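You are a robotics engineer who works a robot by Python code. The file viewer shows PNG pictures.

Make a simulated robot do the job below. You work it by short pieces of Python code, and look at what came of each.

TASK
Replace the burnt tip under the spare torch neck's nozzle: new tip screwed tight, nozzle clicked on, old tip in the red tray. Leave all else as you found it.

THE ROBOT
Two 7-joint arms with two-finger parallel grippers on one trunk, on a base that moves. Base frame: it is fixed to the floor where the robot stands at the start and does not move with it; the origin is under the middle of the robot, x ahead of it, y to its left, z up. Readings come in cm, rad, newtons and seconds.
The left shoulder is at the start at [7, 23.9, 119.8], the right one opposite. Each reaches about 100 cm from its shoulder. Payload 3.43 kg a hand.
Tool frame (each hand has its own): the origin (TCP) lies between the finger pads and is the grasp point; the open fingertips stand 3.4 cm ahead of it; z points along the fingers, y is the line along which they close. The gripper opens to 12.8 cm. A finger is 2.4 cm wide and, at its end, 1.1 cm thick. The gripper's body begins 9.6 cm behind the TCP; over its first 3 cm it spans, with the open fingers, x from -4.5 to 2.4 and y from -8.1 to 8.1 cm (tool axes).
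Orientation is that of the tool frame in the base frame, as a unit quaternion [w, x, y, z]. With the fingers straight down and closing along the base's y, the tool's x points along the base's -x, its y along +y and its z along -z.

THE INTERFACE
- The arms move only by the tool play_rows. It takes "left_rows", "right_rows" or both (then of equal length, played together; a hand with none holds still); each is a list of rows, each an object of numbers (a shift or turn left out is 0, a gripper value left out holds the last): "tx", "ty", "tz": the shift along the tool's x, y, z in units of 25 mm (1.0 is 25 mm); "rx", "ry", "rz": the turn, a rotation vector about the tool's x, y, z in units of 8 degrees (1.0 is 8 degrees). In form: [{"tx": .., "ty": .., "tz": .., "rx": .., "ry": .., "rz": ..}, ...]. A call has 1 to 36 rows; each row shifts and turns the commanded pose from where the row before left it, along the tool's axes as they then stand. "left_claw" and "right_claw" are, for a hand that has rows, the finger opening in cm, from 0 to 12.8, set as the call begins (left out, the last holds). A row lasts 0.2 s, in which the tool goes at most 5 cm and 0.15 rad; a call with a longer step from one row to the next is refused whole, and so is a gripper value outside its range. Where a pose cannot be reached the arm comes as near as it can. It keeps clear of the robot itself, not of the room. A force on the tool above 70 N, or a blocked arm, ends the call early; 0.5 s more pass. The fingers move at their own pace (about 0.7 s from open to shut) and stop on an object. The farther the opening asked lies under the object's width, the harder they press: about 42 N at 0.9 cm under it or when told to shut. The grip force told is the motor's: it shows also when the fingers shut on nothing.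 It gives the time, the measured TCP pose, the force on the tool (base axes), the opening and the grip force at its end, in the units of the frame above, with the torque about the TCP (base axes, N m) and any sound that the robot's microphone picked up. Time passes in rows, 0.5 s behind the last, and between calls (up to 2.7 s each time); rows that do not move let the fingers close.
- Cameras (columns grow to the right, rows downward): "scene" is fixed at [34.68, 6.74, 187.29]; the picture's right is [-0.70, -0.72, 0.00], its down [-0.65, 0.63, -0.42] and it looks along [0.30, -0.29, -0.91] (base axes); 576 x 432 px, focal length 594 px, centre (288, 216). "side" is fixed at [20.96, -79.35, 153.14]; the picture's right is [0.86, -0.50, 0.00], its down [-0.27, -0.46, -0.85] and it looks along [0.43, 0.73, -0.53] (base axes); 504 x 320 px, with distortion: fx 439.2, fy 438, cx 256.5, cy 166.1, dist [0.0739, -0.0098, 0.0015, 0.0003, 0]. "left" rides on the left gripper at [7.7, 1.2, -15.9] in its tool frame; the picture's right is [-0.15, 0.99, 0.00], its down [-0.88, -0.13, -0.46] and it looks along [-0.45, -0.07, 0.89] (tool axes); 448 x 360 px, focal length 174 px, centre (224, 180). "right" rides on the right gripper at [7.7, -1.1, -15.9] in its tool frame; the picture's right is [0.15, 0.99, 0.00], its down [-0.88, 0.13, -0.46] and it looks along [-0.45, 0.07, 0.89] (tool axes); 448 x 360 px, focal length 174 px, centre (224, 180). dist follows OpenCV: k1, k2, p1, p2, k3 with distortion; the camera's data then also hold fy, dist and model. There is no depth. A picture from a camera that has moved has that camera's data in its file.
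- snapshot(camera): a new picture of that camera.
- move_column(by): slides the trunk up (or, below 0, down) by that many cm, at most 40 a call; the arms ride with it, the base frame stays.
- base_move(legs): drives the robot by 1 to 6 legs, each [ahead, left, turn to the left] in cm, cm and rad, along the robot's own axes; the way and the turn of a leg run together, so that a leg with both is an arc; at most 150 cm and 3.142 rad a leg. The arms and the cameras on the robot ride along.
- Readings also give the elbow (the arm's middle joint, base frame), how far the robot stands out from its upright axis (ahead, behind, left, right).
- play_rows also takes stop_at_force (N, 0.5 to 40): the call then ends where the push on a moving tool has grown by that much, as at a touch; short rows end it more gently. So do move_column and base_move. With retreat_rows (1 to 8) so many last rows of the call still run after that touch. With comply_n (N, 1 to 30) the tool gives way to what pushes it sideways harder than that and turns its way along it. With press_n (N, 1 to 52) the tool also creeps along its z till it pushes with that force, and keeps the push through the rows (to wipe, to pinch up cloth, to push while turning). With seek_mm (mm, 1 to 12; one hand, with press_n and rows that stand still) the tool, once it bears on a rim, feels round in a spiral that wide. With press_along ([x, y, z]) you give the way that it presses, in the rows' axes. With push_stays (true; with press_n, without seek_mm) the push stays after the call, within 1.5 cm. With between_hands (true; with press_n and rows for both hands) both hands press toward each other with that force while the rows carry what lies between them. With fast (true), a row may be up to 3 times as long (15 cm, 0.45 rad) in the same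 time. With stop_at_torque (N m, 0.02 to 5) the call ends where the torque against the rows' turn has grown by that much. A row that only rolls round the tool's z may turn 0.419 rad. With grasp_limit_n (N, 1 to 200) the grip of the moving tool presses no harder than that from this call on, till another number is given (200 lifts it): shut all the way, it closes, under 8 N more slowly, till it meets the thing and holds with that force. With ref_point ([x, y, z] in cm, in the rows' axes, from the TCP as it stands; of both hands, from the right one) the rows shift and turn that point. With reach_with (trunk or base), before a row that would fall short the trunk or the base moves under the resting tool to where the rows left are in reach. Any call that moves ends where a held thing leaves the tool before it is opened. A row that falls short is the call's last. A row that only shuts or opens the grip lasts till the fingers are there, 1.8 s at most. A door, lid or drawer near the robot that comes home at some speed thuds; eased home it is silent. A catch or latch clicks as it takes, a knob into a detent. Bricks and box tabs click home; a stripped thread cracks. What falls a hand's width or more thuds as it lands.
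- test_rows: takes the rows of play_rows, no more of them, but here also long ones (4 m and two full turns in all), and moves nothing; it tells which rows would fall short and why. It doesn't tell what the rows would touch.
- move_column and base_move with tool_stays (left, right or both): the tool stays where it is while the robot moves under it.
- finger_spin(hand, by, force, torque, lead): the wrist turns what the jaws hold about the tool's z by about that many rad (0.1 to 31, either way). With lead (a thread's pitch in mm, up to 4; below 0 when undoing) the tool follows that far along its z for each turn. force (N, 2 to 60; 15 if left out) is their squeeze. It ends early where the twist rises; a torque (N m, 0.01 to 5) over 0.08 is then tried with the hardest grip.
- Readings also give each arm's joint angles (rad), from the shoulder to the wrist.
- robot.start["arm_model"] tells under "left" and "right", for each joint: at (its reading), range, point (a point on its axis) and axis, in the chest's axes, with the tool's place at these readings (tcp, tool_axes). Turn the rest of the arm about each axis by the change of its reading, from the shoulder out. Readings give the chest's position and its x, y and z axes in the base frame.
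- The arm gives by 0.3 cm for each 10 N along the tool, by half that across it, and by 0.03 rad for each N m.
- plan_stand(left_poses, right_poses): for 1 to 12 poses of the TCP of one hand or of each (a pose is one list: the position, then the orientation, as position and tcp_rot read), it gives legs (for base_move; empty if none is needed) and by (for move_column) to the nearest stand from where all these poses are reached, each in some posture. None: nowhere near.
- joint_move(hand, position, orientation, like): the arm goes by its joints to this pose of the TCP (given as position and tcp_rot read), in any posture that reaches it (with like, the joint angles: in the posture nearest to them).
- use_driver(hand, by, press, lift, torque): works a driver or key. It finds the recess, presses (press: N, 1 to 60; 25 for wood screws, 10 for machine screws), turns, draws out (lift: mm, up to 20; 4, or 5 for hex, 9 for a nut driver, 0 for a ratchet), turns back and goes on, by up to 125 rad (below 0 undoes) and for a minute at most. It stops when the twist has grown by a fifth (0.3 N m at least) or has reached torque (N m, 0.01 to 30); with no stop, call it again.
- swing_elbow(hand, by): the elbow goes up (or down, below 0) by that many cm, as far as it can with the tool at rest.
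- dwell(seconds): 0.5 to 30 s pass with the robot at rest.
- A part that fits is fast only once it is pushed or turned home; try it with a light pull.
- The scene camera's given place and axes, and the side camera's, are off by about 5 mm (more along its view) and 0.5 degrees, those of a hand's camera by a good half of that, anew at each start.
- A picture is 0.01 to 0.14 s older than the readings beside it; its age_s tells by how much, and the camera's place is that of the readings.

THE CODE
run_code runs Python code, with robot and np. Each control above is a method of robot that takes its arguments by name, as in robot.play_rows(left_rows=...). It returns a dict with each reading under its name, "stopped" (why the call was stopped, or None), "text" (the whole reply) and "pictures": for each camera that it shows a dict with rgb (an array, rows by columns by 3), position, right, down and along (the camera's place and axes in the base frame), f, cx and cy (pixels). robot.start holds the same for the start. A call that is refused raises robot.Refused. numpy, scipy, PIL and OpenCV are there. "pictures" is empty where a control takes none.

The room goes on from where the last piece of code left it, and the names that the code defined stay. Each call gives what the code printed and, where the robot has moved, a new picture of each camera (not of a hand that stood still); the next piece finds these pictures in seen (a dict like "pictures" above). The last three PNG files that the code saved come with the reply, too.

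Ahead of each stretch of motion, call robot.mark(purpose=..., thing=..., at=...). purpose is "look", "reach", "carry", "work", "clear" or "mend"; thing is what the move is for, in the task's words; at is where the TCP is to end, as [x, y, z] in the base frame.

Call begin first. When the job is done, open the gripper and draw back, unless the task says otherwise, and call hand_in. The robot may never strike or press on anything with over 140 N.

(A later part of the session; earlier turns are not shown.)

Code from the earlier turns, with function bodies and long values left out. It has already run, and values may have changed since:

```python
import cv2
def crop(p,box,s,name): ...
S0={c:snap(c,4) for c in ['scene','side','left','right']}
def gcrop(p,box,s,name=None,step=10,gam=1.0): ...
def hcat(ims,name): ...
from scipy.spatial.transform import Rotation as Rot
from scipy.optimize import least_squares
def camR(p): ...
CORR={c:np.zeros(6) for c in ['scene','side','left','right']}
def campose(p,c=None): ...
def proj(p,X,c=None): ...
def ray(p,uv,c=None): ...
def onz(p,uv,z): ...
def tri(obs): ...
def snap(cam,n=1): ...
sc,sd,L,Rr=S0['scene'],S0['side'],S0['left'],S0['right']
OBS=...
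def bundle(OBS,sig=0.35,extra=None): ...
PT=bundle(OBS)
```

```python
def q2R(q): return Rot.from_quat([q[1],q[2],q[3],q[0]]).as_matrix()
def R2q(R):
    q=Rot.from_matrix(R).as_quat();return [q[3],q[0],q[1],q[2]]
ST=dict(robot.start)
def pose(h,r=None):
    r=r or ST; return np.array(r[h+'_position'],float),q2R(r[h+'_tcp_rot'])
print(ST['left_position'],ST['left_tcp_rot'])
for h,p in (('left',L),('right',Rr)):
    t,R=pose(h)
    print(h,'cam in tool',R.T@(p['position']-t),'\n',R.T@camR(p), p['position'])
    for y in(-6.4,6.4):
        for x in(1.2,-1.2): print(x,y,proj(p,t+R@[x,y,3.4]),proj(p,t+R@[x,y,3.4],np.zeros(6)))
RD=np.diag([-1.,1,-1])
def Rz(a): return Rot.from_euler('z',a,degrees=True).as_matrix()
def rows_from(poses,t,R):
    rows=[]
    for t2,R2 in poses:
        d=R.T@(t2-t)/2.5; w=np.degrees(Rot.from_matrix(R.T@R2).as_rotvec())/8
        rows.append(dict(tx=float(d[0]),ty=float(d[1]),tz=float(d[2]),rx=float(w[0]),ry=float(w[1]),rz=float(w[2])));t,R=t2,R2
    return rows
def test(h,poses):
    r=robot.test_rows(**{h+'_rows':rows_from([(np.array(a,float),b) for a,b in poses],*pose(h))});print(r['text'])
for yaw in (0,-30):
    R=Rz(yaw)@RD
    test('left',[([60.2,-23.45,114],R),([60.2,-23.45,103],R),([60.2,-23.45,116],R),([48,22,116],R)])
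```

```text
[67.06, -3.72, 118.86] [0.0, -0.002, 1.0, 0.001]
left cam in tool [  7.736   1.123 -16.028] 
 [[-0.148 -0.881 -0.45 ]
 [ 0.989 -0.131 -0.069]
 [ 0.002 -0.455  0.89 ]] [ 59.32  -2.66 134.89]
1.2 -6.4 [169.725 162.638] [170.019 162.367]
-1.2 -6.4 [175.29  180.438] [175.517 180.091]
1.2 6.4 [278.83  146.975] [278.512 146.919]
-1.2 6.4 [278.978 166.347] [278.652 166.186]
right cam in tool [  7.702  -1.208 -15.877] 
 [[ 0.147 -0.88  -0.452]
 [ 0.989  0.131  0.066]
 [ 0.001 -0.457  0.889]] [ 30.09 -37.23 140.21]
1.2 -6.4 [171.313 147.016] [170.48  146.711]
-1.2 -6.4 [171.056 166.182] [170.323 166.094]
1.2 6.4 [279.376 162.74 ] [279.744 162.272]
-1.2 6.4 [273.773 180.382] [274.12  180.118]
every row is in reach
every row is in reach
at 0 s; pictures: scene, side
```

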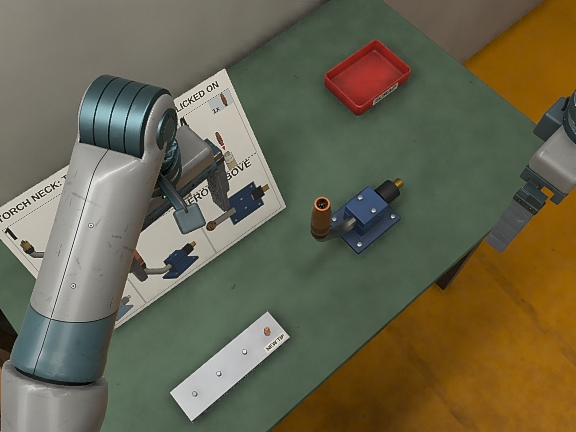

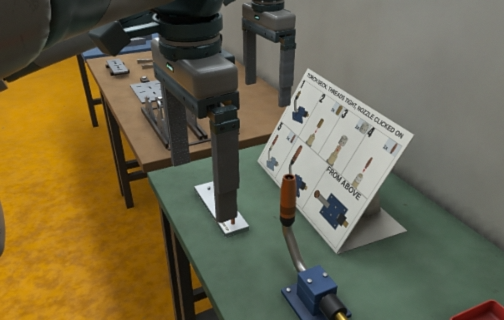

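```python
from scipy.spatial.transform import Slerp
LOG=[]
def upd(r,h=None):
    for k,v in r.items():
        if k not in('pictures',): ST[k]=v
    LOG.append({k:v for k,v in r.items() if k!='pictures'})
    return r
def show(r,h):
    t,R=pose(h,r)
    print('t',r['time'],'stopped:',r['stopped'],'| pos',t,'zaxis',R[:,2],'yaw',round(np.degrees(np.arctan2(-R[0,1],R[1,1])),2),'F',r[h+'_wrist_force'],'M',r[h+'_moment'],'open',r[h+'_opening'],'grip',r[h+'_grip_force'])
    for l in r['text'].split('\n'):
        if not l.startswith(('left_','right_','time','trunk','robot x','stands','chest')): print('   ',l)
def path(t0,R0,wps,R1=None,vmax=4.0,wmax=0.13,blend=4.0,rspan=(0,1),nmin=2,acc=1.6):
    pts=[np.array(t0,float)]+[np.array(w,float) for w in wps]
    d=[pts[0]]
    for i in range(1,len(pts)-1):
        a,b,c=pts[i-1:i+2];la,lc=np.linalg.norm(b-a),np.linalg.norm(c-b)
        bl=blend[i-1] if hasattr(blend,'__len__') else blend
        p=b+(a-b)/la*min(bl,la/2);q=b+(c-b)/lc*min(bl,lc/2)
        for s in np.linspace(0,1,15): d.append((1-s)**2*p+2*s*(1-s)*b+s*s*q)
    d.append(pts[-1]);d=np.array(d)
    s=np.r_[0,np.cumsum(np.linalg.norm(np.diff(d,axis=0),axis=1))];Lh=s[-1]
    R1=R0 if R1 is None else R1
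    w=Rot.from_matrix(R0.T@R1).as_rotvec()
    for n in range(nmin,200):
        k=np.arange(n)+.5;ramp=max(1,vmax/acc)
        v=np.minimum(1,np.minimum(k,n-k)/ramp);u=np.r_[0,np.cumsum(v)]/v.sum()
        ur=np.clip((u-rspan[0])/(rspan[1]-rspan[0]),0,1)
        if np.diff(u).max()*Lh<=vmax and np.diff(ur).max()*np.linalg.norm(w)<=wmax:break
    return [(np.array([np.interp(a*Lh,s,d[:,j]) for j in range(3)]),R0@Rot.from_rotvec(w*b).as_matrix()) for a,b in zip(u[1:],ur[1:])]
CMD={'left':pose('left'),'right':pose('right')}
def go(h,wps,R1=None,claw=None,frm='cmd',opt={},dry=False,still=0,**kw):
    t0,R0=CMD[h] if frm=='cmd' else pose(h)
    ps=path(t0,R0,wps,R1,**kw);ps+=[ps[-1]]*still
    rows=rows_from(ps,t0,R0)
    if dry:
        print(len(rows),robot.test_rows(**{h+'_rows':rows})['text']);return
    a={h+'_rows':rows,**opt}
    if claw is not None:a[h+'_claw']=claw
    r=upd(robot.play_rows(**a));CMD[h]=ps[-1] if not r['stopped'] else pose(h)
    show(r,h);print('   err',pose(h)[0]-ps[-1][0]);return r
robot.mark(purpose='reach',thing='nozzle',at=[60.2,-23.45,103.2])
r=go('left',[[60.2,-23.45,117.5],[60.2,-23.45,113]],RD,claw=6.0)
print(r['text'])
L1=snap('left',4);sd1=snap('side',3);sc1=snap('scene',3);L1['pose']=pose('left')
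gcrop(L1,(160,100,290,230),8,'a.png',gam=.7)
gcrop(sd1,(240,100,340,230),8,'b.png',gam=.7)
print(proj(L1,PT['noztop']))
```

```text
t 2.5 stopped: None | pos [ 60.23 -23.39 112.99] zaxis [-0.002  0.004 -1.   ] yaw 0.23 F [1.2, -0.5, 0.1] M [0.0, -0.02, -0.02] open 5.98 grip 0.1
    left joints allow a turn about the tool's z of: [4.189, -1.745]
   err [ 0.03  0.06 -0.01]
time: 2.5
left_position: [60.23, -23.39, 112.99]
left_tcp_rot: [-0.001, -0.002, 1.0, 0.002]
left_wrist_force: [1.2, -0.5, 0.1]
left_moment: [0.0, -0.02, -0.02]
left_opening: 5.98
left_grip_force: 0.1
left_joint angles: [1.852, -0.344, -1.499, 0.822, 1.782, -1.731, 1.196]
left_elbow: [44.58, 6.29, 130.68]
right_position: [37.72, -36.01, 124.31]
right_tcp_rot: [-0.001, 0.0, 1.0, 0.002]
right_wrist_force: [-1.0, 0.6, 0.5]
right_moment: [-0.05, 0.01, 0.04]
right_opening: 12.79
right_grip_force: 0.0
right_joint angles: [-0.031, 2.234, 0.492, 2.143, -0.791, 1.525, -2.405]
right_elbow: [10.81, -56.75, 147.23]
left joints allow a turn about the tool's z of: [4.189, -1.745]
trunk travel left (down, up): [-67.8, 26.2]
robot x, y, heading: [0.41, 0.02, 0.002]
stands out: [65.3, 29.9, 31.3, 65.9]
chest position: [0.26, -0.37, 119.83]
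chest axes: [[1.0, -0.0001, -0.0032], [0.0001, 1.0, 0.0027], [0.0032, -0.0027, 1.0]]
[224.045 159.844]
at 2 s; pictures: scene, left, side, a.png, b.png
```

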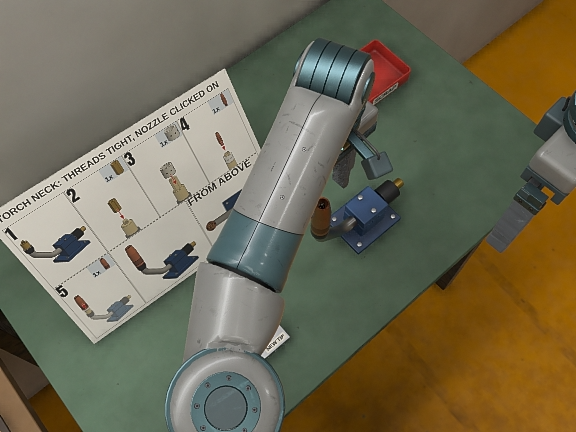

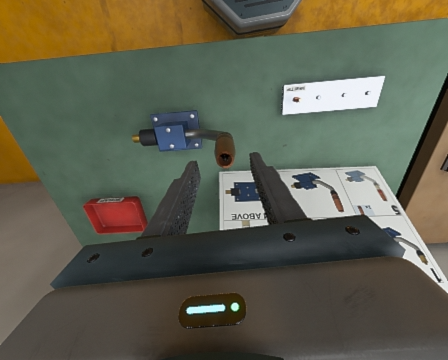

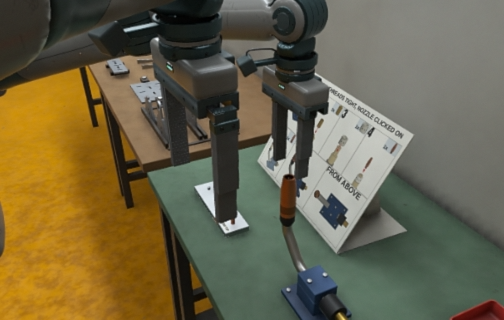

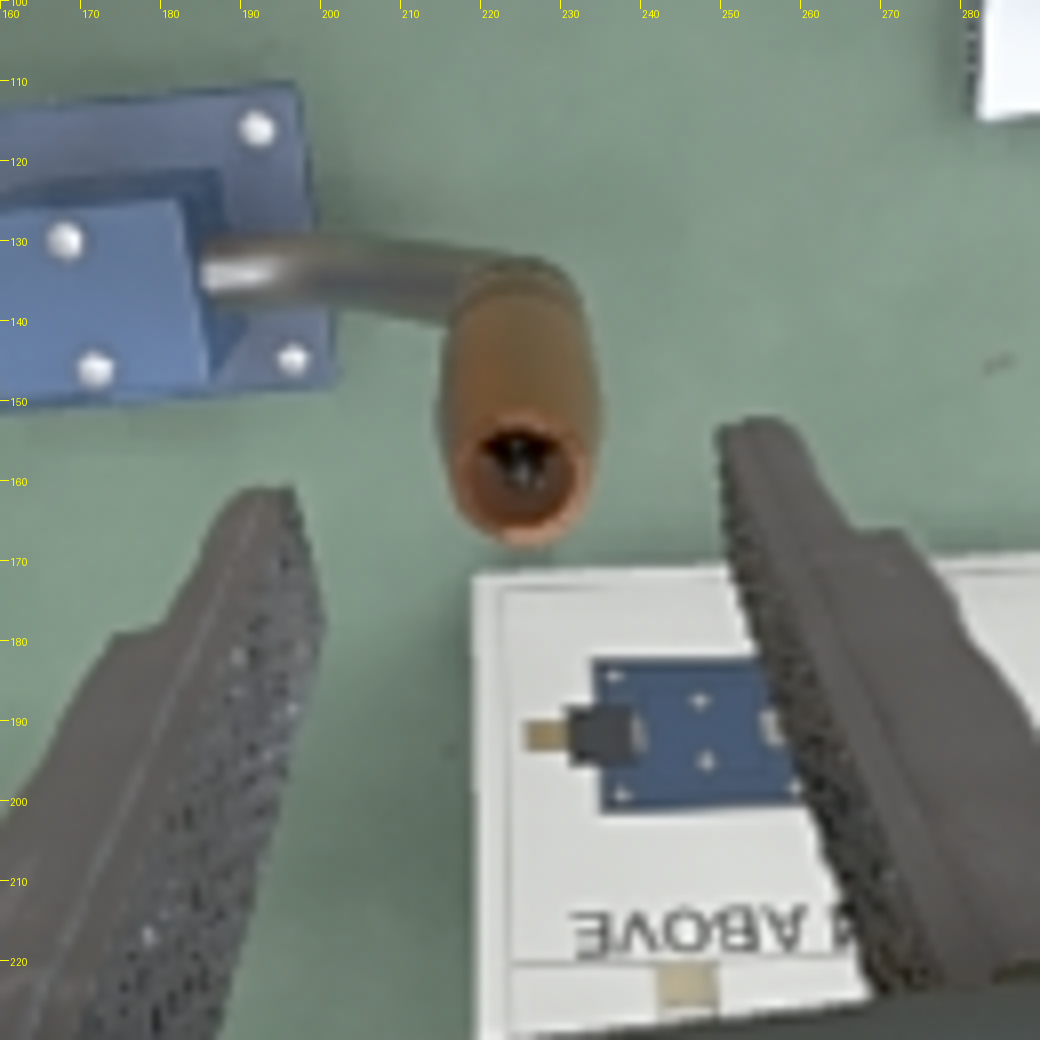

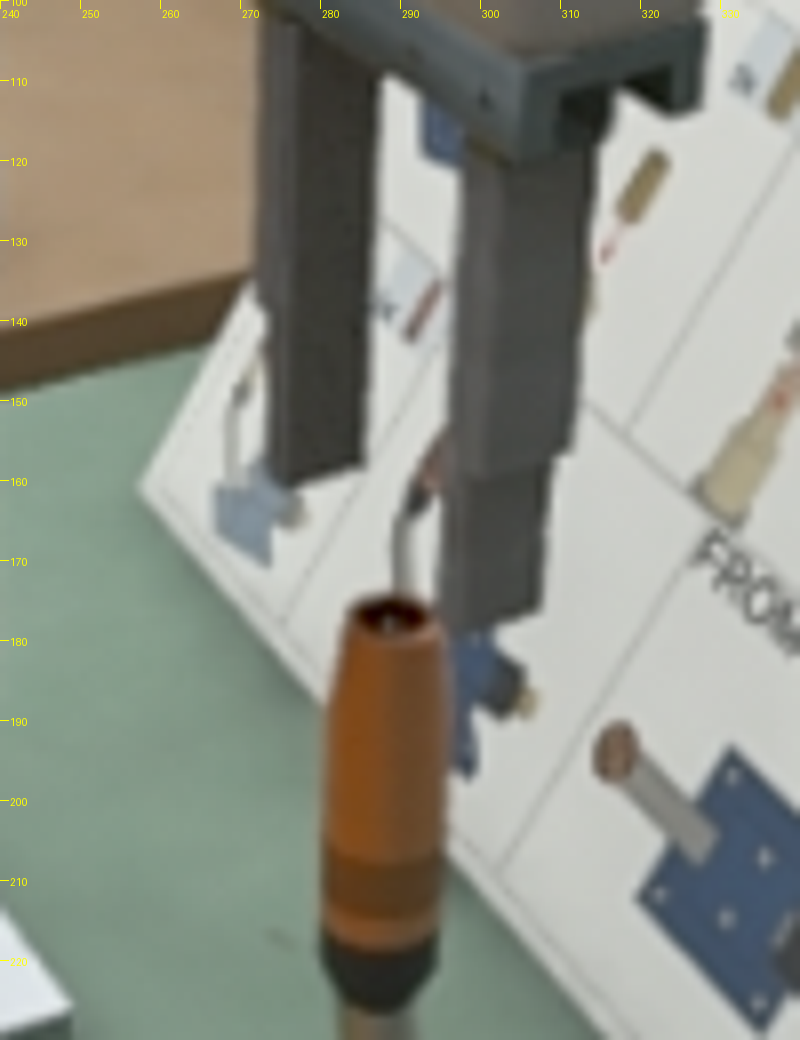

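```python
L['pose']=pose('left',robot.start);Rr['pose']=pose('right',robot.start)
for k,uv in dict(noztop=(225.1,159.7),s_top_near=(168.2,130.0),s_top_far=(172.0,146.0),s_nl=(192.2,116.1),s_fl=(196.6,144.8)).items(): OBS[k].append((L1,uv))
# finger pad corners: (picture, hand picture giving the pose, sx, sy, opening, uv)
FO=[(L,L,1,-1,12.8,(168.3,165.3)),(L,L,-1,-1,12.8,(173.5,182)),(L,L,1,1,12.8,(280.2,149)),(L,L,-1,1,12.8,(280.2,167.8)),
(Rr,Rr,1,-1,12.8,(168.0,147.2)),(Rr,Rr,-1,-1,12.8,(167.9,165.8)),(Rr,Rr,1,1,12.8,(278.3,163.3)),(Rr,Rr,-1,1,12.8,(273,180)),
(L1,L1,1,-1,6,(196.6,160.9)),(L1,L1,-1,-1,6,(200.8,178.3)),(L1,L1,1,1,6,(249.3,153.3)),
(sd1,L1,1,1,6,(276.3,160.9)),(sd1,L1,-1,1,6,(285.7,158.3))]
FG=np.array([1.15,0,3.4])
def hp(p,e=None):
    # corrected hand pose for a hand picture
    e=p.get('e',np.zeros(6)) if e is None else e
    t,R=p['pose'];return t+e[:3],Rot.from_rotvec(e[3:]).as_matrix()@R
def campose(p,c=None):
    if 'R0' not in p:p['R0']=camR(p)
    R=p['R0'];t=np.array(p['position'],float)
    if c is None: c=CORR[p['cam']]
    R,t=R@Rot.from_rotvec(c[3:]).as_matrix(), t+R@c[:3]
    if 'e' in p:
        E=Rot.from_rotvec(p['e'][3:]).as_matrix();t0=p['pose'][0]
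        R,t=E@R,t0+p['e'][:3]+E@(t-t0)
    return R,t
for p in (L,L1,Rr):
    t,R=p['pose'];print(R.T@(p['position']-t),(R.T@camR(p)).ravel())
hcat([gcrop(L1,(275,70,390,120),8),gcrop(L1,(125,105,205,160),8)],'a.png')
gcrop(sc1,(0,60,280,350),5,'b.png',step=20)
```

```text
[  7.736   1.123 -16.028] [-0.148 -0.881 -0.45   0.989 -0.131 -0.069  0.002 -0.455  0.89 ]
[  7.858   1.105 -15.95 ] [-0.147 -0.88  -0.451  0.989 -0.13  -0.068  0.001 -0.456  0.89 ]
[  7.702  -1.208 -15.877] [ 0.147 -0.88  -0.452  0.989  0.131  0.066  0.001 -0.457  0.889]
at 2 s; pictures: a.png, b.png
```

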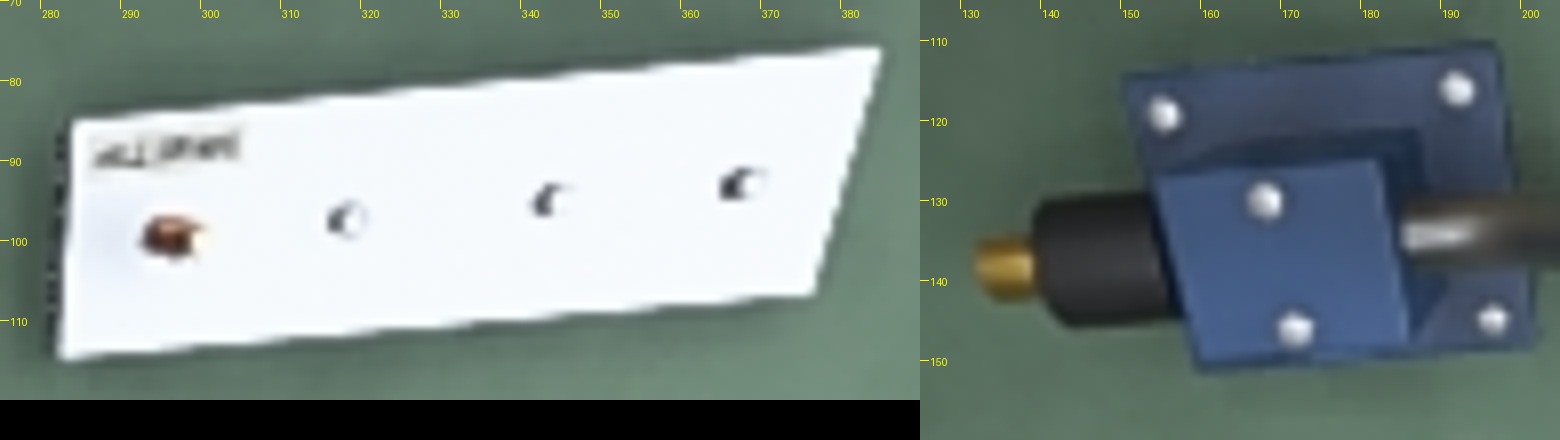

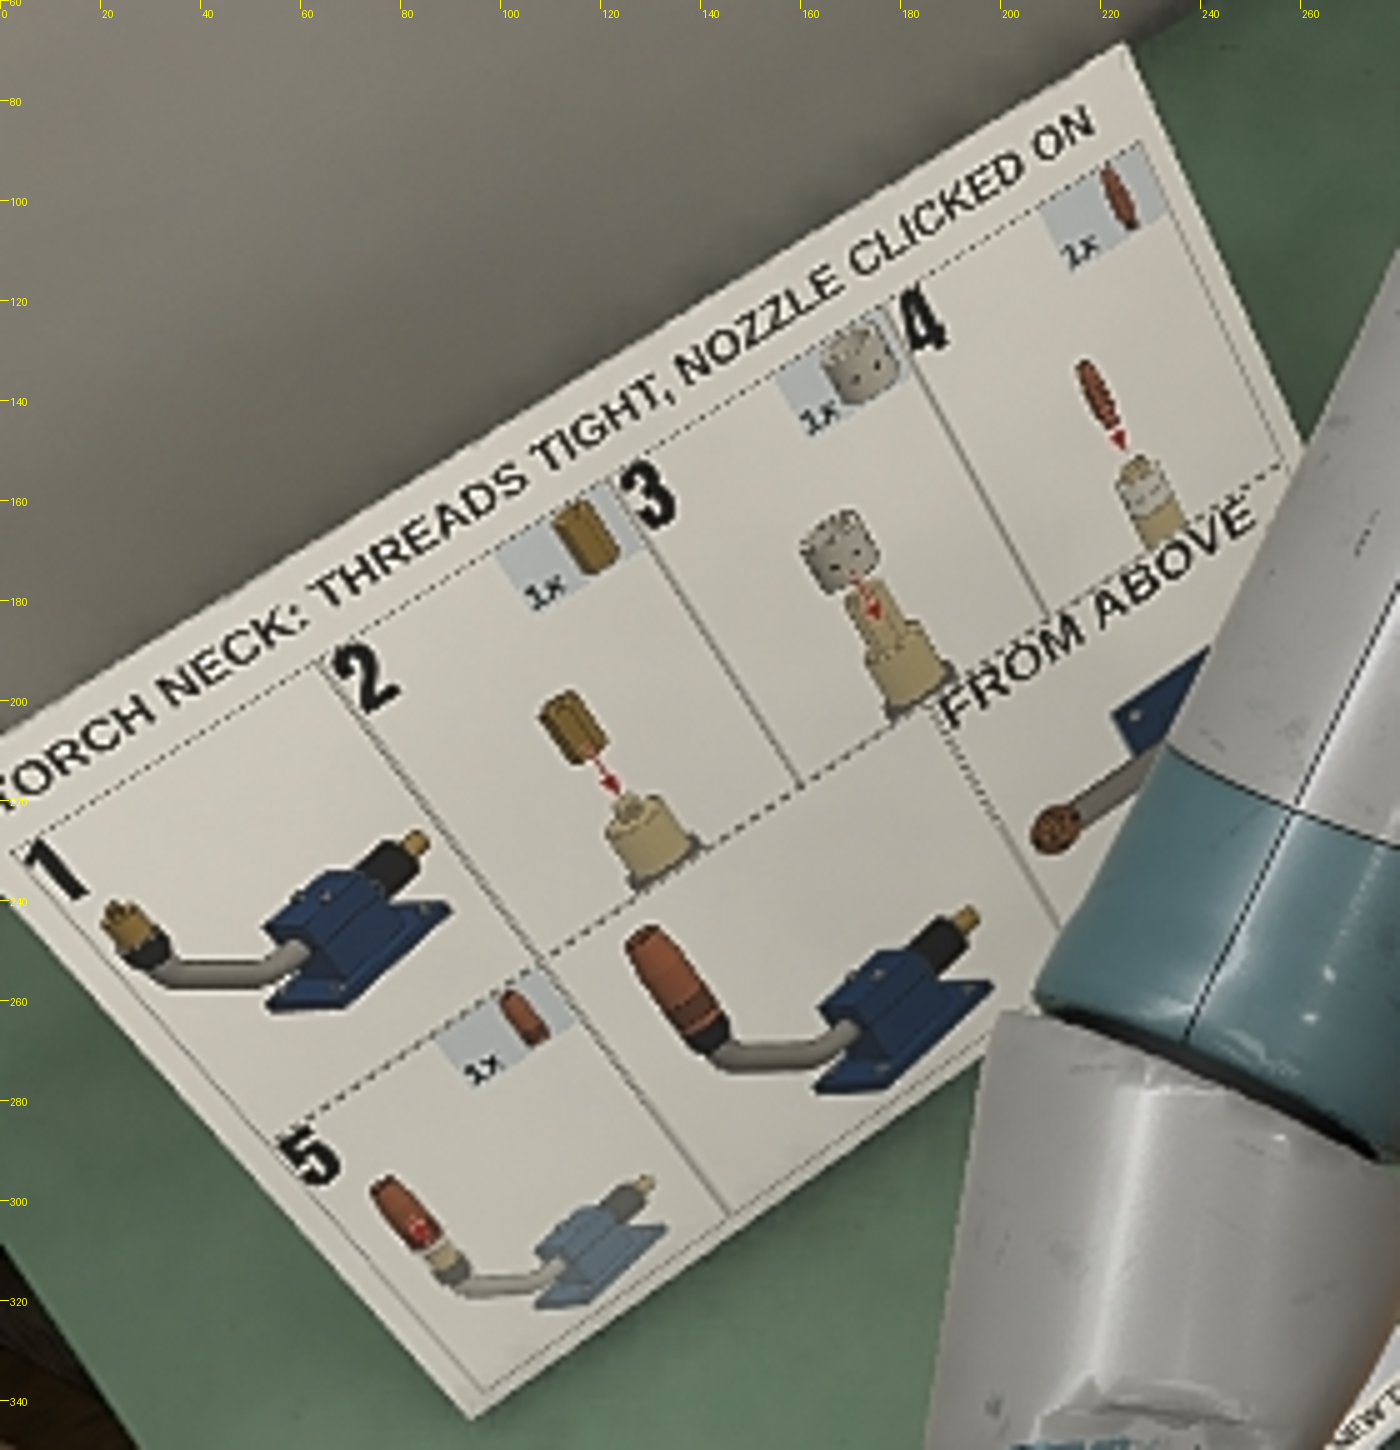

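```python
for k,uv in dict(s_nr=(155.6,119.1),rack_nr=(283.8,85.0),rack_fr=(282.2,115.0),rack_nl=(385.3,75.6),rack_fl=(376.7,106.7)).items(): OBS[k].append((L1,uv))
for k in('peg1','peg2','peg3'):OBS.pop(k,None)
MT={'left':np.array([7.72,1.15,-15.92]),'right':np.array([7.72,-1.15,-15.92])}
def orth(M):
    U,_,V=np.linalg.svd(M);return U@V
MR={'left':orth(np.array([[-.1473,-.8805,-.451],[.989,-.131,-.0672],[0,-.456,.890]])),'right':orth(np.array([[.1473,-.8805,-.451],[.989,.131,.0672],[0,-.456,.890]]))}
def fixhand(p):
    if p.get('fixed'):return p
    h=p['cam'];t,R=p['pose'];Rc=camR(p)@MR[h].T
    R=orth(R+Rc);t=(t+np.array(p['position'])-R@MT[h])/2
    p['pose']=(t,R);p['position']=t+R@MT[h];p['R0']=R@MR[h];p['e']=np.zeros(6);p['fixed']=True;return p
HP=[fixhand(p) for p in(L,L1,Rr)]
def hsnap(h,n=4):
    p=snap(h,n);p['pose']=pose(h);p['open']=ST[h+'_opening'];return fixhand(p)
def bundle(sig=0.25,extra=None,verbose=True):
    global FG,PT
    names=list(OBS);cams=list(CORR);nh=len(HP)
    x0=np.r_[np.concatenate([CORR[c] for c in cams]),FG,np.concatenate([p['e'] for p in HP]),np.concatenate([PT[n] if n in PT else tri(OBS[n])[0] for n in names])]
    o=27+6*nh
    def fpt(q,sx,sy,op,g):
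        t,R=hp(q);return t+R@[sx*g[0],sy*(op/2+g[1]),g[2]]
    def f(x):
        r=[]
        for i,c in enumerate(cams):
            CORR[c]=x[6*i:6*i+6].copy();s=1 if c in('scene','side') else .55
            r+=list(CORR[c][:3]/(np.array([.35,.35,.6])*s))+list(CORR[c][3:]/(np.radians(.4)*s))
        g=x[24:27];r+=list((g-[1.15,0.0,3.4])/[.1,.08,.1])
        for i,p in enumerate(HP):
            p['e']=x[27+6*i:33+6*i].copy();r+=list(p['e']/[.035,.035,.035,.0015,.0015,.0015])
        for i,n in enumerate(names):
            X=x[o+3*i:o+3+3*i];PT[n]=X.copy()
            for p,uv in OBS[n]: r+=list((proj(p,X)-uv)/sig)
        for p,q,sx,sy,op,uv in FO: r+=list((proj(p,fpt(q,sx,sy,op,g))-uv)/.35)
        if extra:r+=list(extra())
        return np.array(r)
    s=least_squares(f,x0,loss='soft_l1',f_scale=2,x_scale='jac');f(s.x);FG=s.x[24:27]
    sd_=np.sqrt(np.diag(np.linalg.inv(s.jac.T@s.jac)))
    for c in cams:print(c,CORR[c][:3],np.degrees(CORR[c][3:]))
    print('FG',FG)
    for p in HP:print('e',p['cam'],p['e'][:3],np.degrees(p['e'][3:]),hp(p)[0])
    for i,n in enumerate(names):print(n,PT[n],sd_[o+3*i:o+3+3*i],' '.join('%.1f,%.1f'%tuple(proj(p,PT[n])-uv) for p,uv in OBS[n]))
    print('fingers',' '.join('%.1f,%.1f'%tuple(proj(p,fpt(q,sx,sy,op,FG))-uv) for p,q,sx,sy,op,uv in FO))
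bundle()
def overlay(p,box,s,circles,pts=[],gam=.7):
    from PIL import ImageDraw
    im=gcrop(p,box,s,gam=gam);d=ImageDraw.Draw(im)
    a=np.linspace(0,2*np.pi,41)
    for c in circles:
        C,r=c[:2];R=c[2] if len(c)>2 else np.eye(3)
        uv=(proj(p,np.array(C)+r*np.c_[np.cos(a),np.sin(a),0*a]@R.T)-box[:2])*s
        for u in uv:d.ellipse([u[0]-1,u[1]-1,u[0]+1,u[1]+1],fill=(0,255,255))
    for X in pts:
        u=(proj(p,np.array(X,float))-box[:2])*s;d.ellipse([u[0]-2,u[1]-2,u[0]+2,u[1]+2],fill=(255,0,255))
    return im
N=PT['noztop'];cs=[(N,1.13),(N-[0,0,3],1.47),(N-[0,0,8.8],1.47)]
hcat([overlay(sd1,(270,165,305,230),12,cs),overlay(sc,(300,190,340,250),12,cs),overlay(L1,(205,120,245,175),12,cs),overlay(L,(72,95,135,135),10,cs)],'a.png')
```

```text
scene [-0.123 -0.164  0.614] [-0.066 -0.845  0.389]
side [-0.296  0.137  0.094] [-0.05  -0.08   0.027]
left [-0.077 -0.201  0.314] [0.092 0.1   0.075]
right [0.167 0.078 0.078] [ 0.201 -0.082 -0.174]
FG [1.131 0.048 3.336]
e left [ 0.003  0.011 -0.01 ] [ 0.043 -0.021  0.004] [ 67.05   -3.731 118.903]
e left [ 0.   -0.01  0.02] [-0.011  0.02  -0.002] [ 60.162 -23.427 113.026]
e right [-0.003 -0.001 -0.008] [-0.046  0.03   0.023] [ 37.773 -36.024 124.294]
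noztop [ 60.168 -23.302 107.416] [0.056 0.043 0.128] -0.0,-0.1 0.1,-0.1 0.0,-0.0 0.0,-0.1
s_top_near [ 57.753 -34.617  91.949] [0.082 0.067 0.169] 0.0,0.0 0.0,0.0 -0.0,0.0 0.1,0.1 -0.0,0.0
s_top_far [ 61.151 -34.817  91.936] [0.089 0.068 0.176] -0.1,0.1 -0.1,-0.0 -0.1,-0.0 -0.2,0.2
s_nl [ 56.323 -30.193  86.184] [0.088 0.07  0.184] -0.0,0.0 0.1,-0.0 0.1,-0.0 0.0,0.1 -0.1,-0.1
s_nr [ 55.774 -38.778  86.101] [0.096 0.094 0.218] -0.0,0.1 0.0,0.0 0.1,0.1 -0.2,0.0
s_fl [ 63.088 -30.582  86.206] [0.099 0.083 0.217] -0.0,-0.0 -0.1,-0.0 -0.0,-0.2 0.1,0.1
rack_nr [53.023 -9.301 86.106] [0.084 0.071 0.185] 0.2,-0.1 -0.0,0.0 0.2,0.1 0.1,0.0
rack_fr [59.073 -9.648 86.195] [0.086 0.07  0.186] -0.1,-0.2 -0.1,0.1 0.0,-0.1 0.0,-0.1
rack_nl [54.34  11.716 86.287] [0.094 0.105 0.21 ] 0.1,0.1 0.1,-0.1 0.0,0.1 -0.1,-0.1 0.0,0.1
rack_fl [60.344 11.355 86.366] [0.099 0.106 0.218] -0.1,-0.1 -0.1,-0.1 -0.0,-0.1 0.0,-0.1
newtop [56.223 -6.969 89.288] [0.085 0.076 0.295] -0.1,0.0 -0.1,0.0
fingers -0.1,-0.2 0.1,0.0 -0.3,0.1 -0.2,-0.2 -0.0,0.1 -0.0,-0.2 0.1,0.0 0.1,0.2 0.1,0.1 0.0,0.0 0.2,0.2 -0.6,0.3 0.1,-0.2
at 2 s; pictures: none, as the robot has not moved
```

View /workdir/runs/start0/a.png

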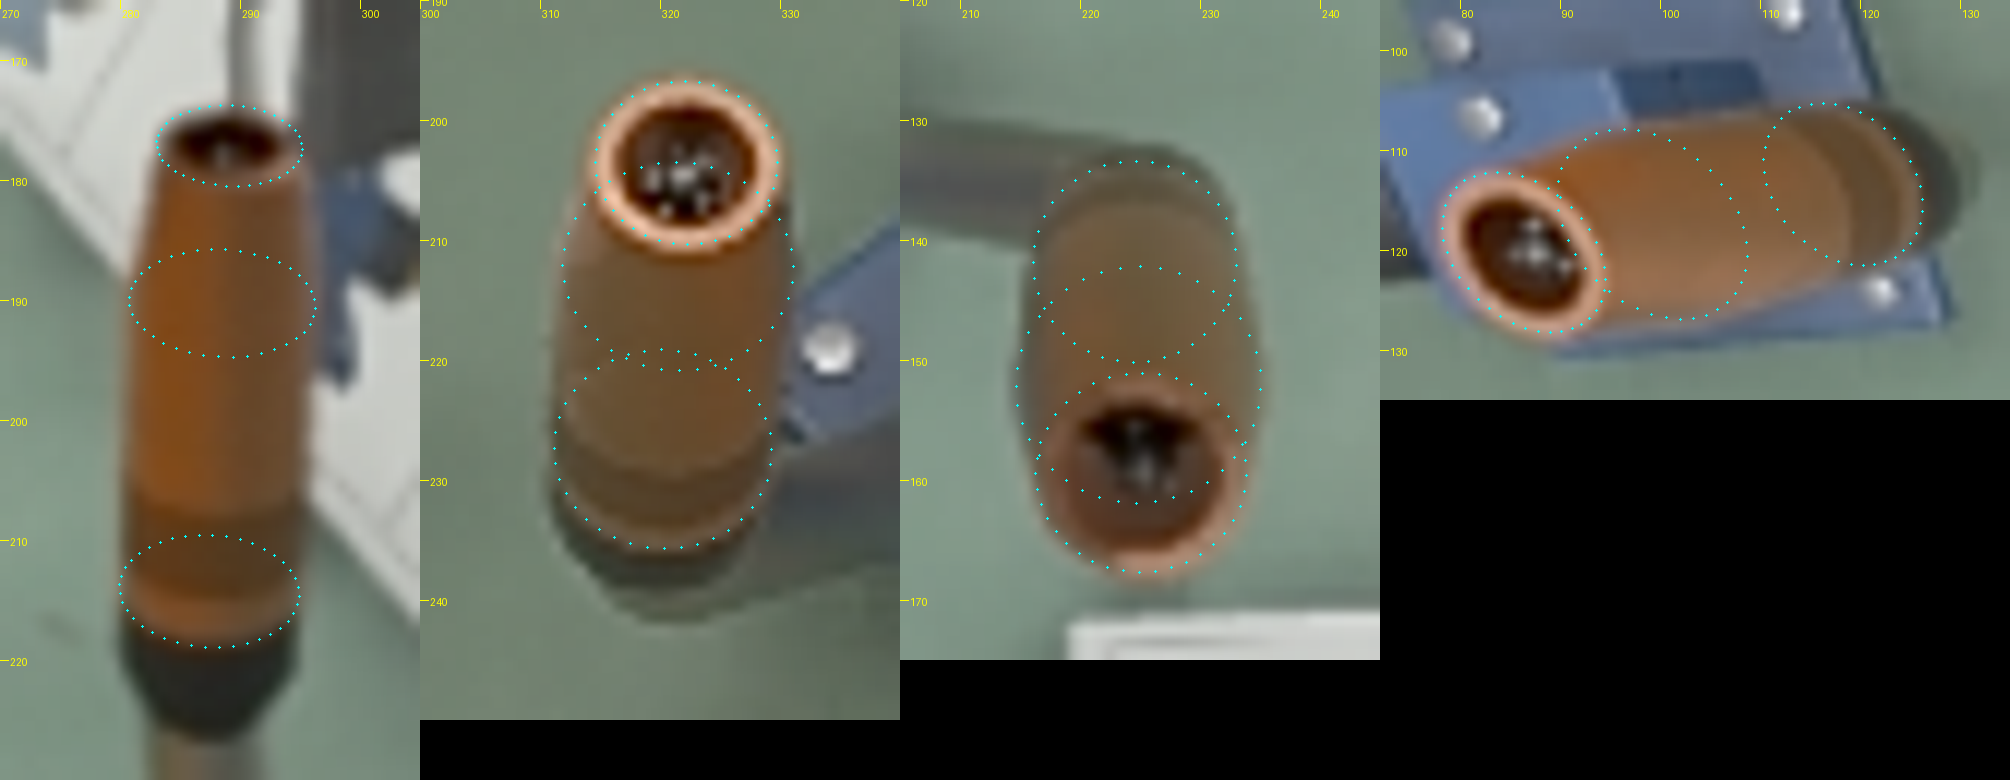

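```python
AX=np.array([60.17,-23.30])
robot.mark(purpose='reach',thing='nozzle',at=[*AX,103.2])
r=go('left',[[*AX,111],[*AX,103.2]],vmax=3)
L2=hsnap('left',2)
r=upd(robot.play_rows(left_rows=[{}]*3,left_claw=0));show(r,'left')
L3=hsnap('left',3);sd3=snap('side',2)
hcat([overlay(L3,(170,120,280,240),7,cs),overlay(sd3,(255,140,325,245),8,cs)],'p1.png')
```

```text
t 5.2 stopped: None | pos [ 60.05 -23.21 103.28] zaxis [-0.002  0.002 -1.   ] yaw 0.11 F [-0.4, -0.3, -0.1] M [0.0, 0.01, -0.02] open 5.98 grip 0.2
    left joints allow a turn about the tool's z of: [4.189, -1.745]
   err [-0.12  0.09  0.08]
t 6.1 stopped: None | pos [ 60.06 -23.28 103.29] zaxis [ 0.002 -0.006 -1.   ] yaw -0.0 F [0.7, -5.2, -0.6] M [-0.06, -0.05, 0.02] open 3.09 grip 42.4
    left joints allow a turn about the tool's z of: [4.189, -1.745]
at 6 s; pictures: scene, left, side, p1.png
```

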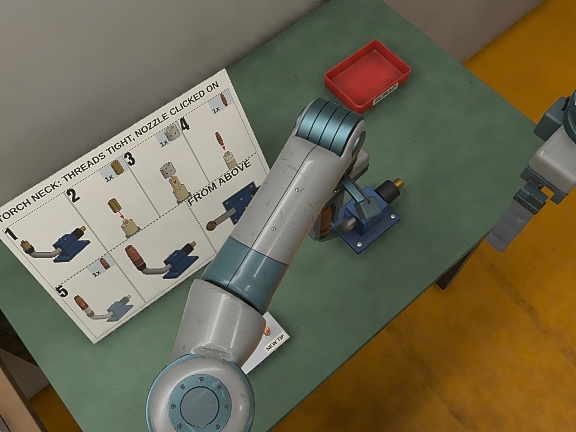

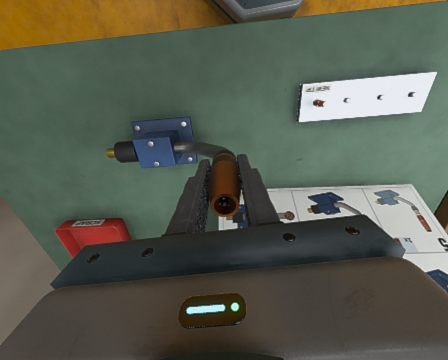

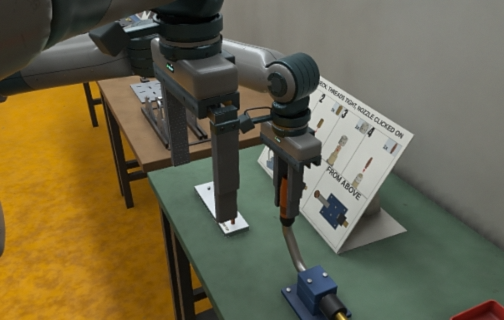

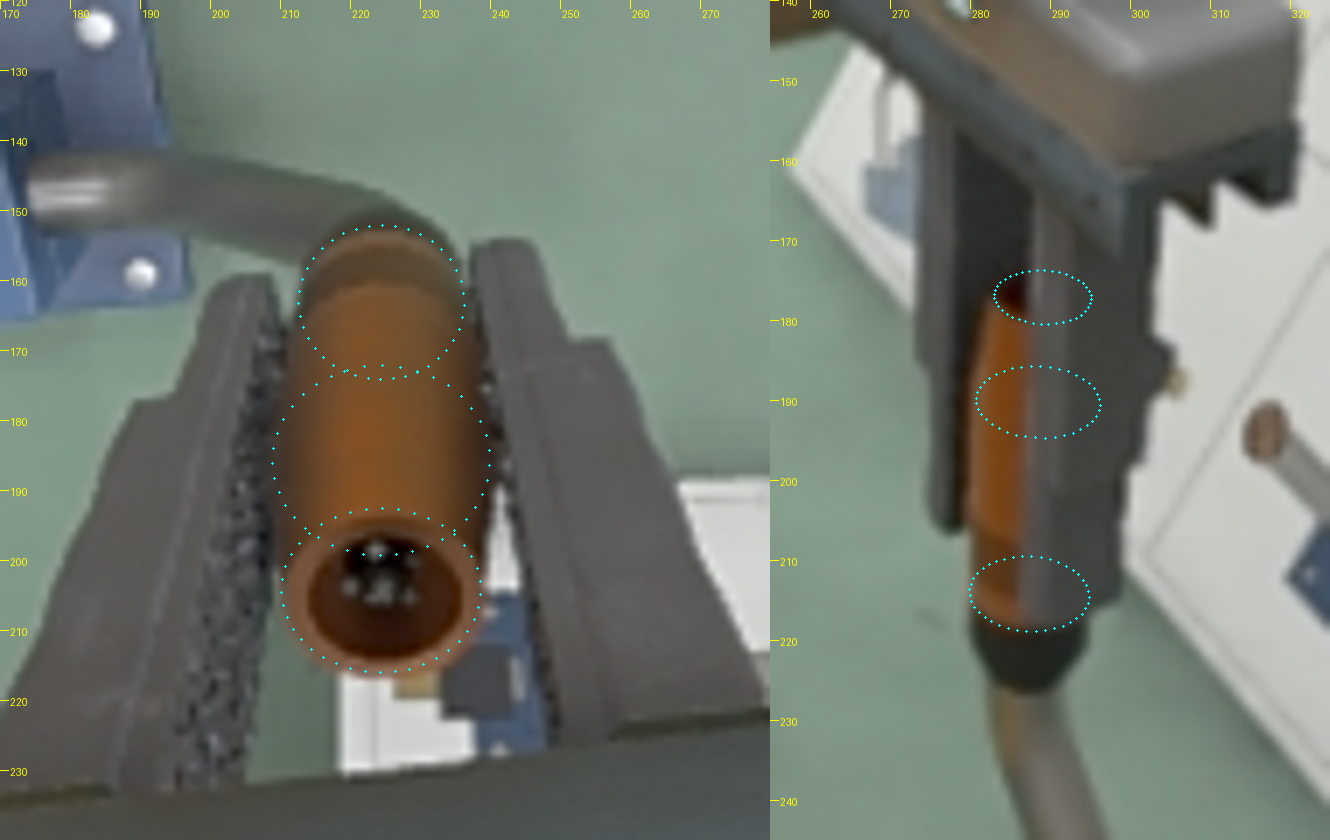

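```python
G_NOZ=pose('left')
AXL=AX+[0.0,-0.09]
robot.mark(purpose='work',thing='nozzle',at=[*AXL,106.2])
r=go('left',[[*AXL,103.4],[*AXL,106.2]],vmax=0.4,acc=.2)
L4=hsnap('left',2);sd4=snap('side',2)
hcat([overlay(L4,(170,120,280,240),7,[]),overlay(sd4,(255,140,325,245),8,cs)],'p2.png')
```

```text
t 8.4 stopped: None | pos [ 60.04 -23.26 106.57] zaxis [ 0.    -0.002 -1.   ] yaw -0.0 F [0.2, -0.9, -0.5] M [-0.03, 0.03, -0.03] open 3.09 grip 42.0
    left joints allow a turn about the tool's z of: [4.189, -1.745]
    heard: pop
   err [-0.13  0.13  0.37]
at 8 s; pictures: scene, left, side, p2.png
```

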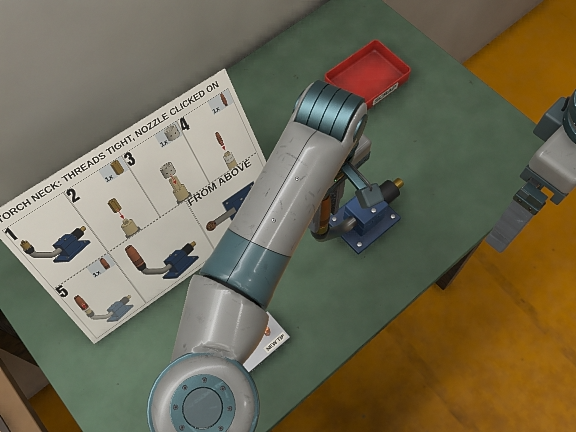

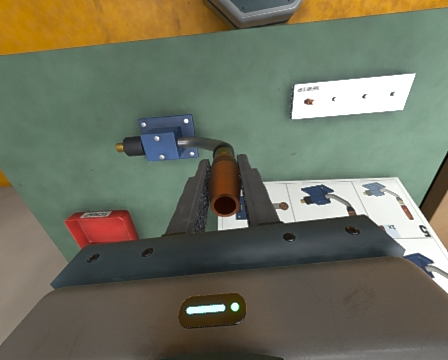

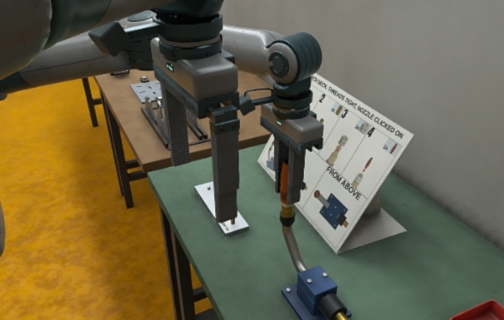

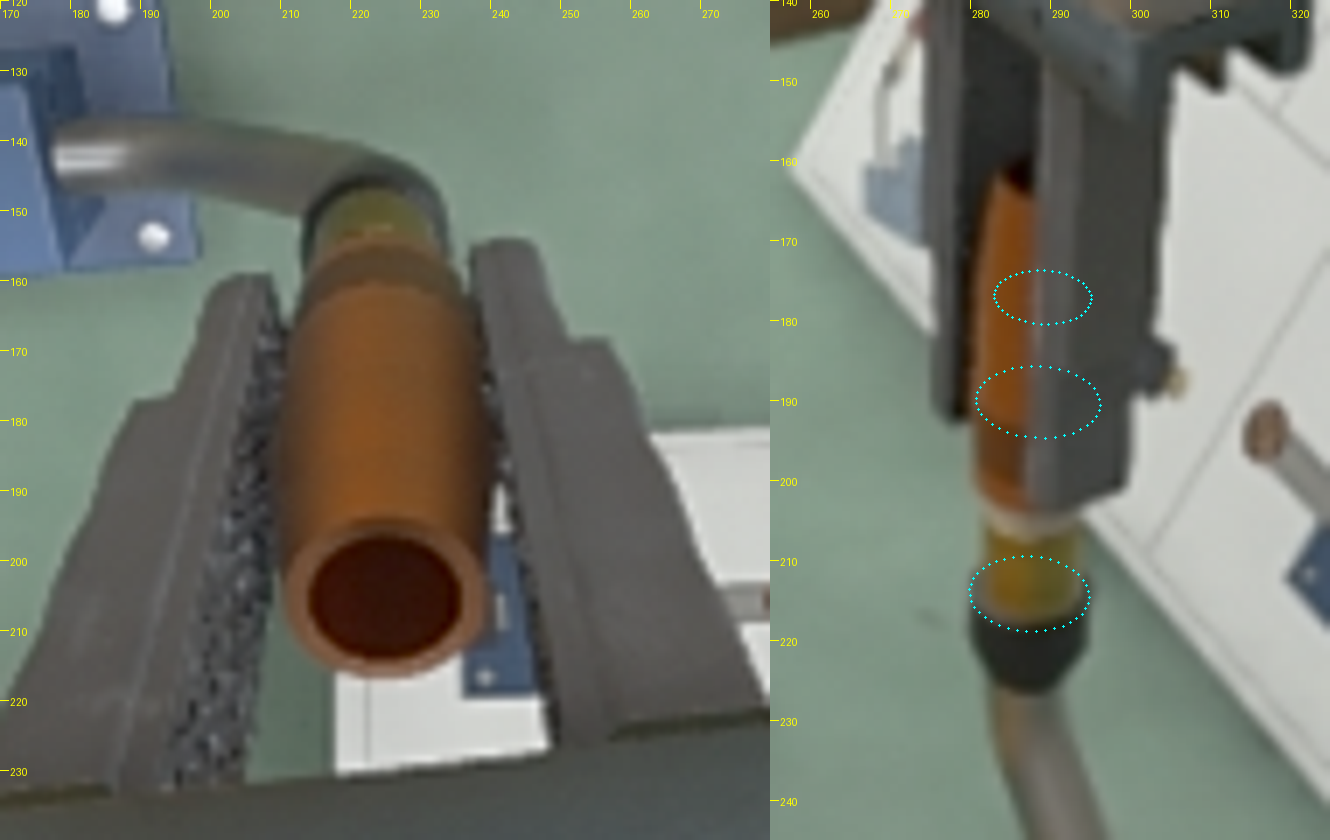

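```python
AM=robot.start['arm_model']
def Rtilt(yaw,dirxy,deg):
    d=np.r_[dirxy,0]/np.linalg.norm(dirxy);ax=np.cross([0,0,-1],d)
    return Rot.from_rotvec(ax*np.radians(deg)).as_matrix()@Rz(yaw)@RD
R45=Rz(-45)@RD
test('right',[([*AX,113],R45),([*AX,108],R45),([*AX,108],Rz(45)@RD)])
test('right',[([*AX,113],R45),([*AX,108],R45),([*AX,108],Rz(-135)@RD)])
for tl in (0,15,25,30):
    Rt=Rtilt(-30,[73,-34],tl)
    test('right',[([*AX,113],R45),([76,-56,102],Rt),([78,-57,91.5],Rt)])
test('right',[([*AX,113],R45),([56.2,-7,113],RD),([56.2,-7,90],RD)])
test('left',[([*AX,115],RD),([50,20,116],RD)])
```

```text
right hand would fall short: row 1, 2, 3 (row 1: the arm would meet the other arm; short by 12.0 cm and 0.332 rad; the last pose is in reach with the trunk moved by -30.0 cm; with reach_with the robot looks for a place from which the rows are in reach)
right hand would fall short: row 1, 2, 3 (row 1: the arm would meet the other arm; short by 12.0 cm and 0.332 rad; the last pose is in reach with the trunk moved by -30.0 cm; with reach_with the robot looks for a place from which the rows are in reach)
right hand would fall short: row 1, 2, 3 (row 1: the arm would meet the other arm; short by 12.0 cm and 0.332 rad; no clear posture reaches the last pose from here; it does with the base 10.0 cm ahead and 0.0 to the left; it does with the tool turned by [0.14, -0.506, 0.0] rad about the base axes; with reach_with the robot looks for a place from which the rows are in reach)
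right hand would fall short: row 1, 2, 3 (row 1: the arm would meet the other arm; short by 12.0 cm and 0.332 rad; another posture of the arm reaches the last pose; with reach_with the robot looks for a place from which the rows are in reach)
right hand would fall short: row 1, 2, 3 (row 1: the arm would meet the other arm; short by 12.0 cm and 0.332 rad; another posture of the arm reaches the last pose; with reach_with the robot looks for a place from which the rows are in reach)
right hand would fall short: row 1, 2, 3 (row 1: the arm would meet the other arm; short by 12.0 cm and 0.332 rad; another posture of the arm reaches the last pose; with reach_with the robot looks for a place from which the rows are in reach)
right hand would fall short: row 1, 2, 3 (row 1: the arm would meet the other arm; short by 12.0 cm and 0.332 rad; another posture of the arm reaches the last pose; with reach_with the robot looks for a place from which the rows are in reach)
every row is in reach
at 8 s; pictures: scene, side
```

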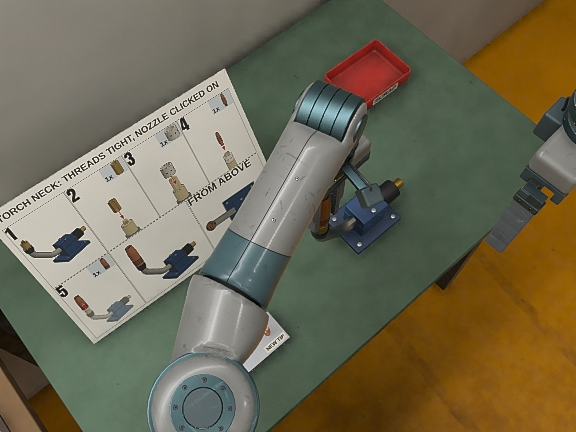

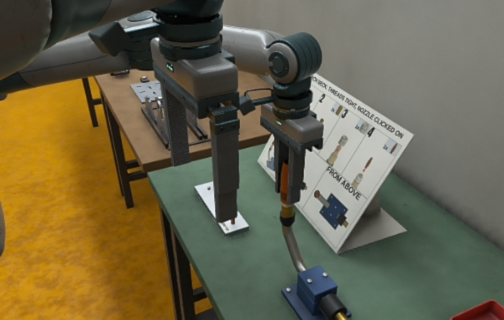

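```python
robot.mark(purpose='carry',thing='nozzle',at=[54,20,115.5])
t0,R0=CMD['left']
ps=[(np.array([*AXL,z]),RD) for z in (106.8,108,109.6,111.3,113)]
ps+=[(np.array(p),RD) for p in ([AXL[0]-.05,AXL[1]+.35,114.6],[AXL[0]-.3,AXL[1]+2.2,115.5])]
a=ps[-1][0];b=np.array([54,20,115.5]);v=np.array([3,4,4.2,4.2,4.2,4.2,4.2,4.2,4,3,1.7,.5]);u=np.cumsum(v)/v.sum()
ps+=[(a+(b-a)*k,RD) for k in u]
r=upd(robot.play_rows(left_rows=rows_from(ps,t0,R0)));CMD['left']=ps[-1];show(r,'left')
sd5=snap('side',6);sc5=snap('scene',6);L5=hsnap('left',2)
ticks=[[*AX,z] for z in range(99,109)]
hcat([overlay(sd5,(270,165,305,230),14,[],ticks),overlay(sc5,(300,190,340,250),14,[],ticks),overlay(L5,(170,120,280,240),7,[])],'p3.png')
```

```text
t 13.5 stopped: None | pos [ 53.92  20.2  115.72] zaxis [ 0.    -0.002 -1.   ] yaw -0.0 F [-0.5, -0.2, -1.1] M [0.0, 0.02, 0.02] open 3.09 grip 42.1
    left joints allow a turn about the tool's z of: [4.189, -1.92]
at 14 s; pictures: scene, left, side, p3.png
```

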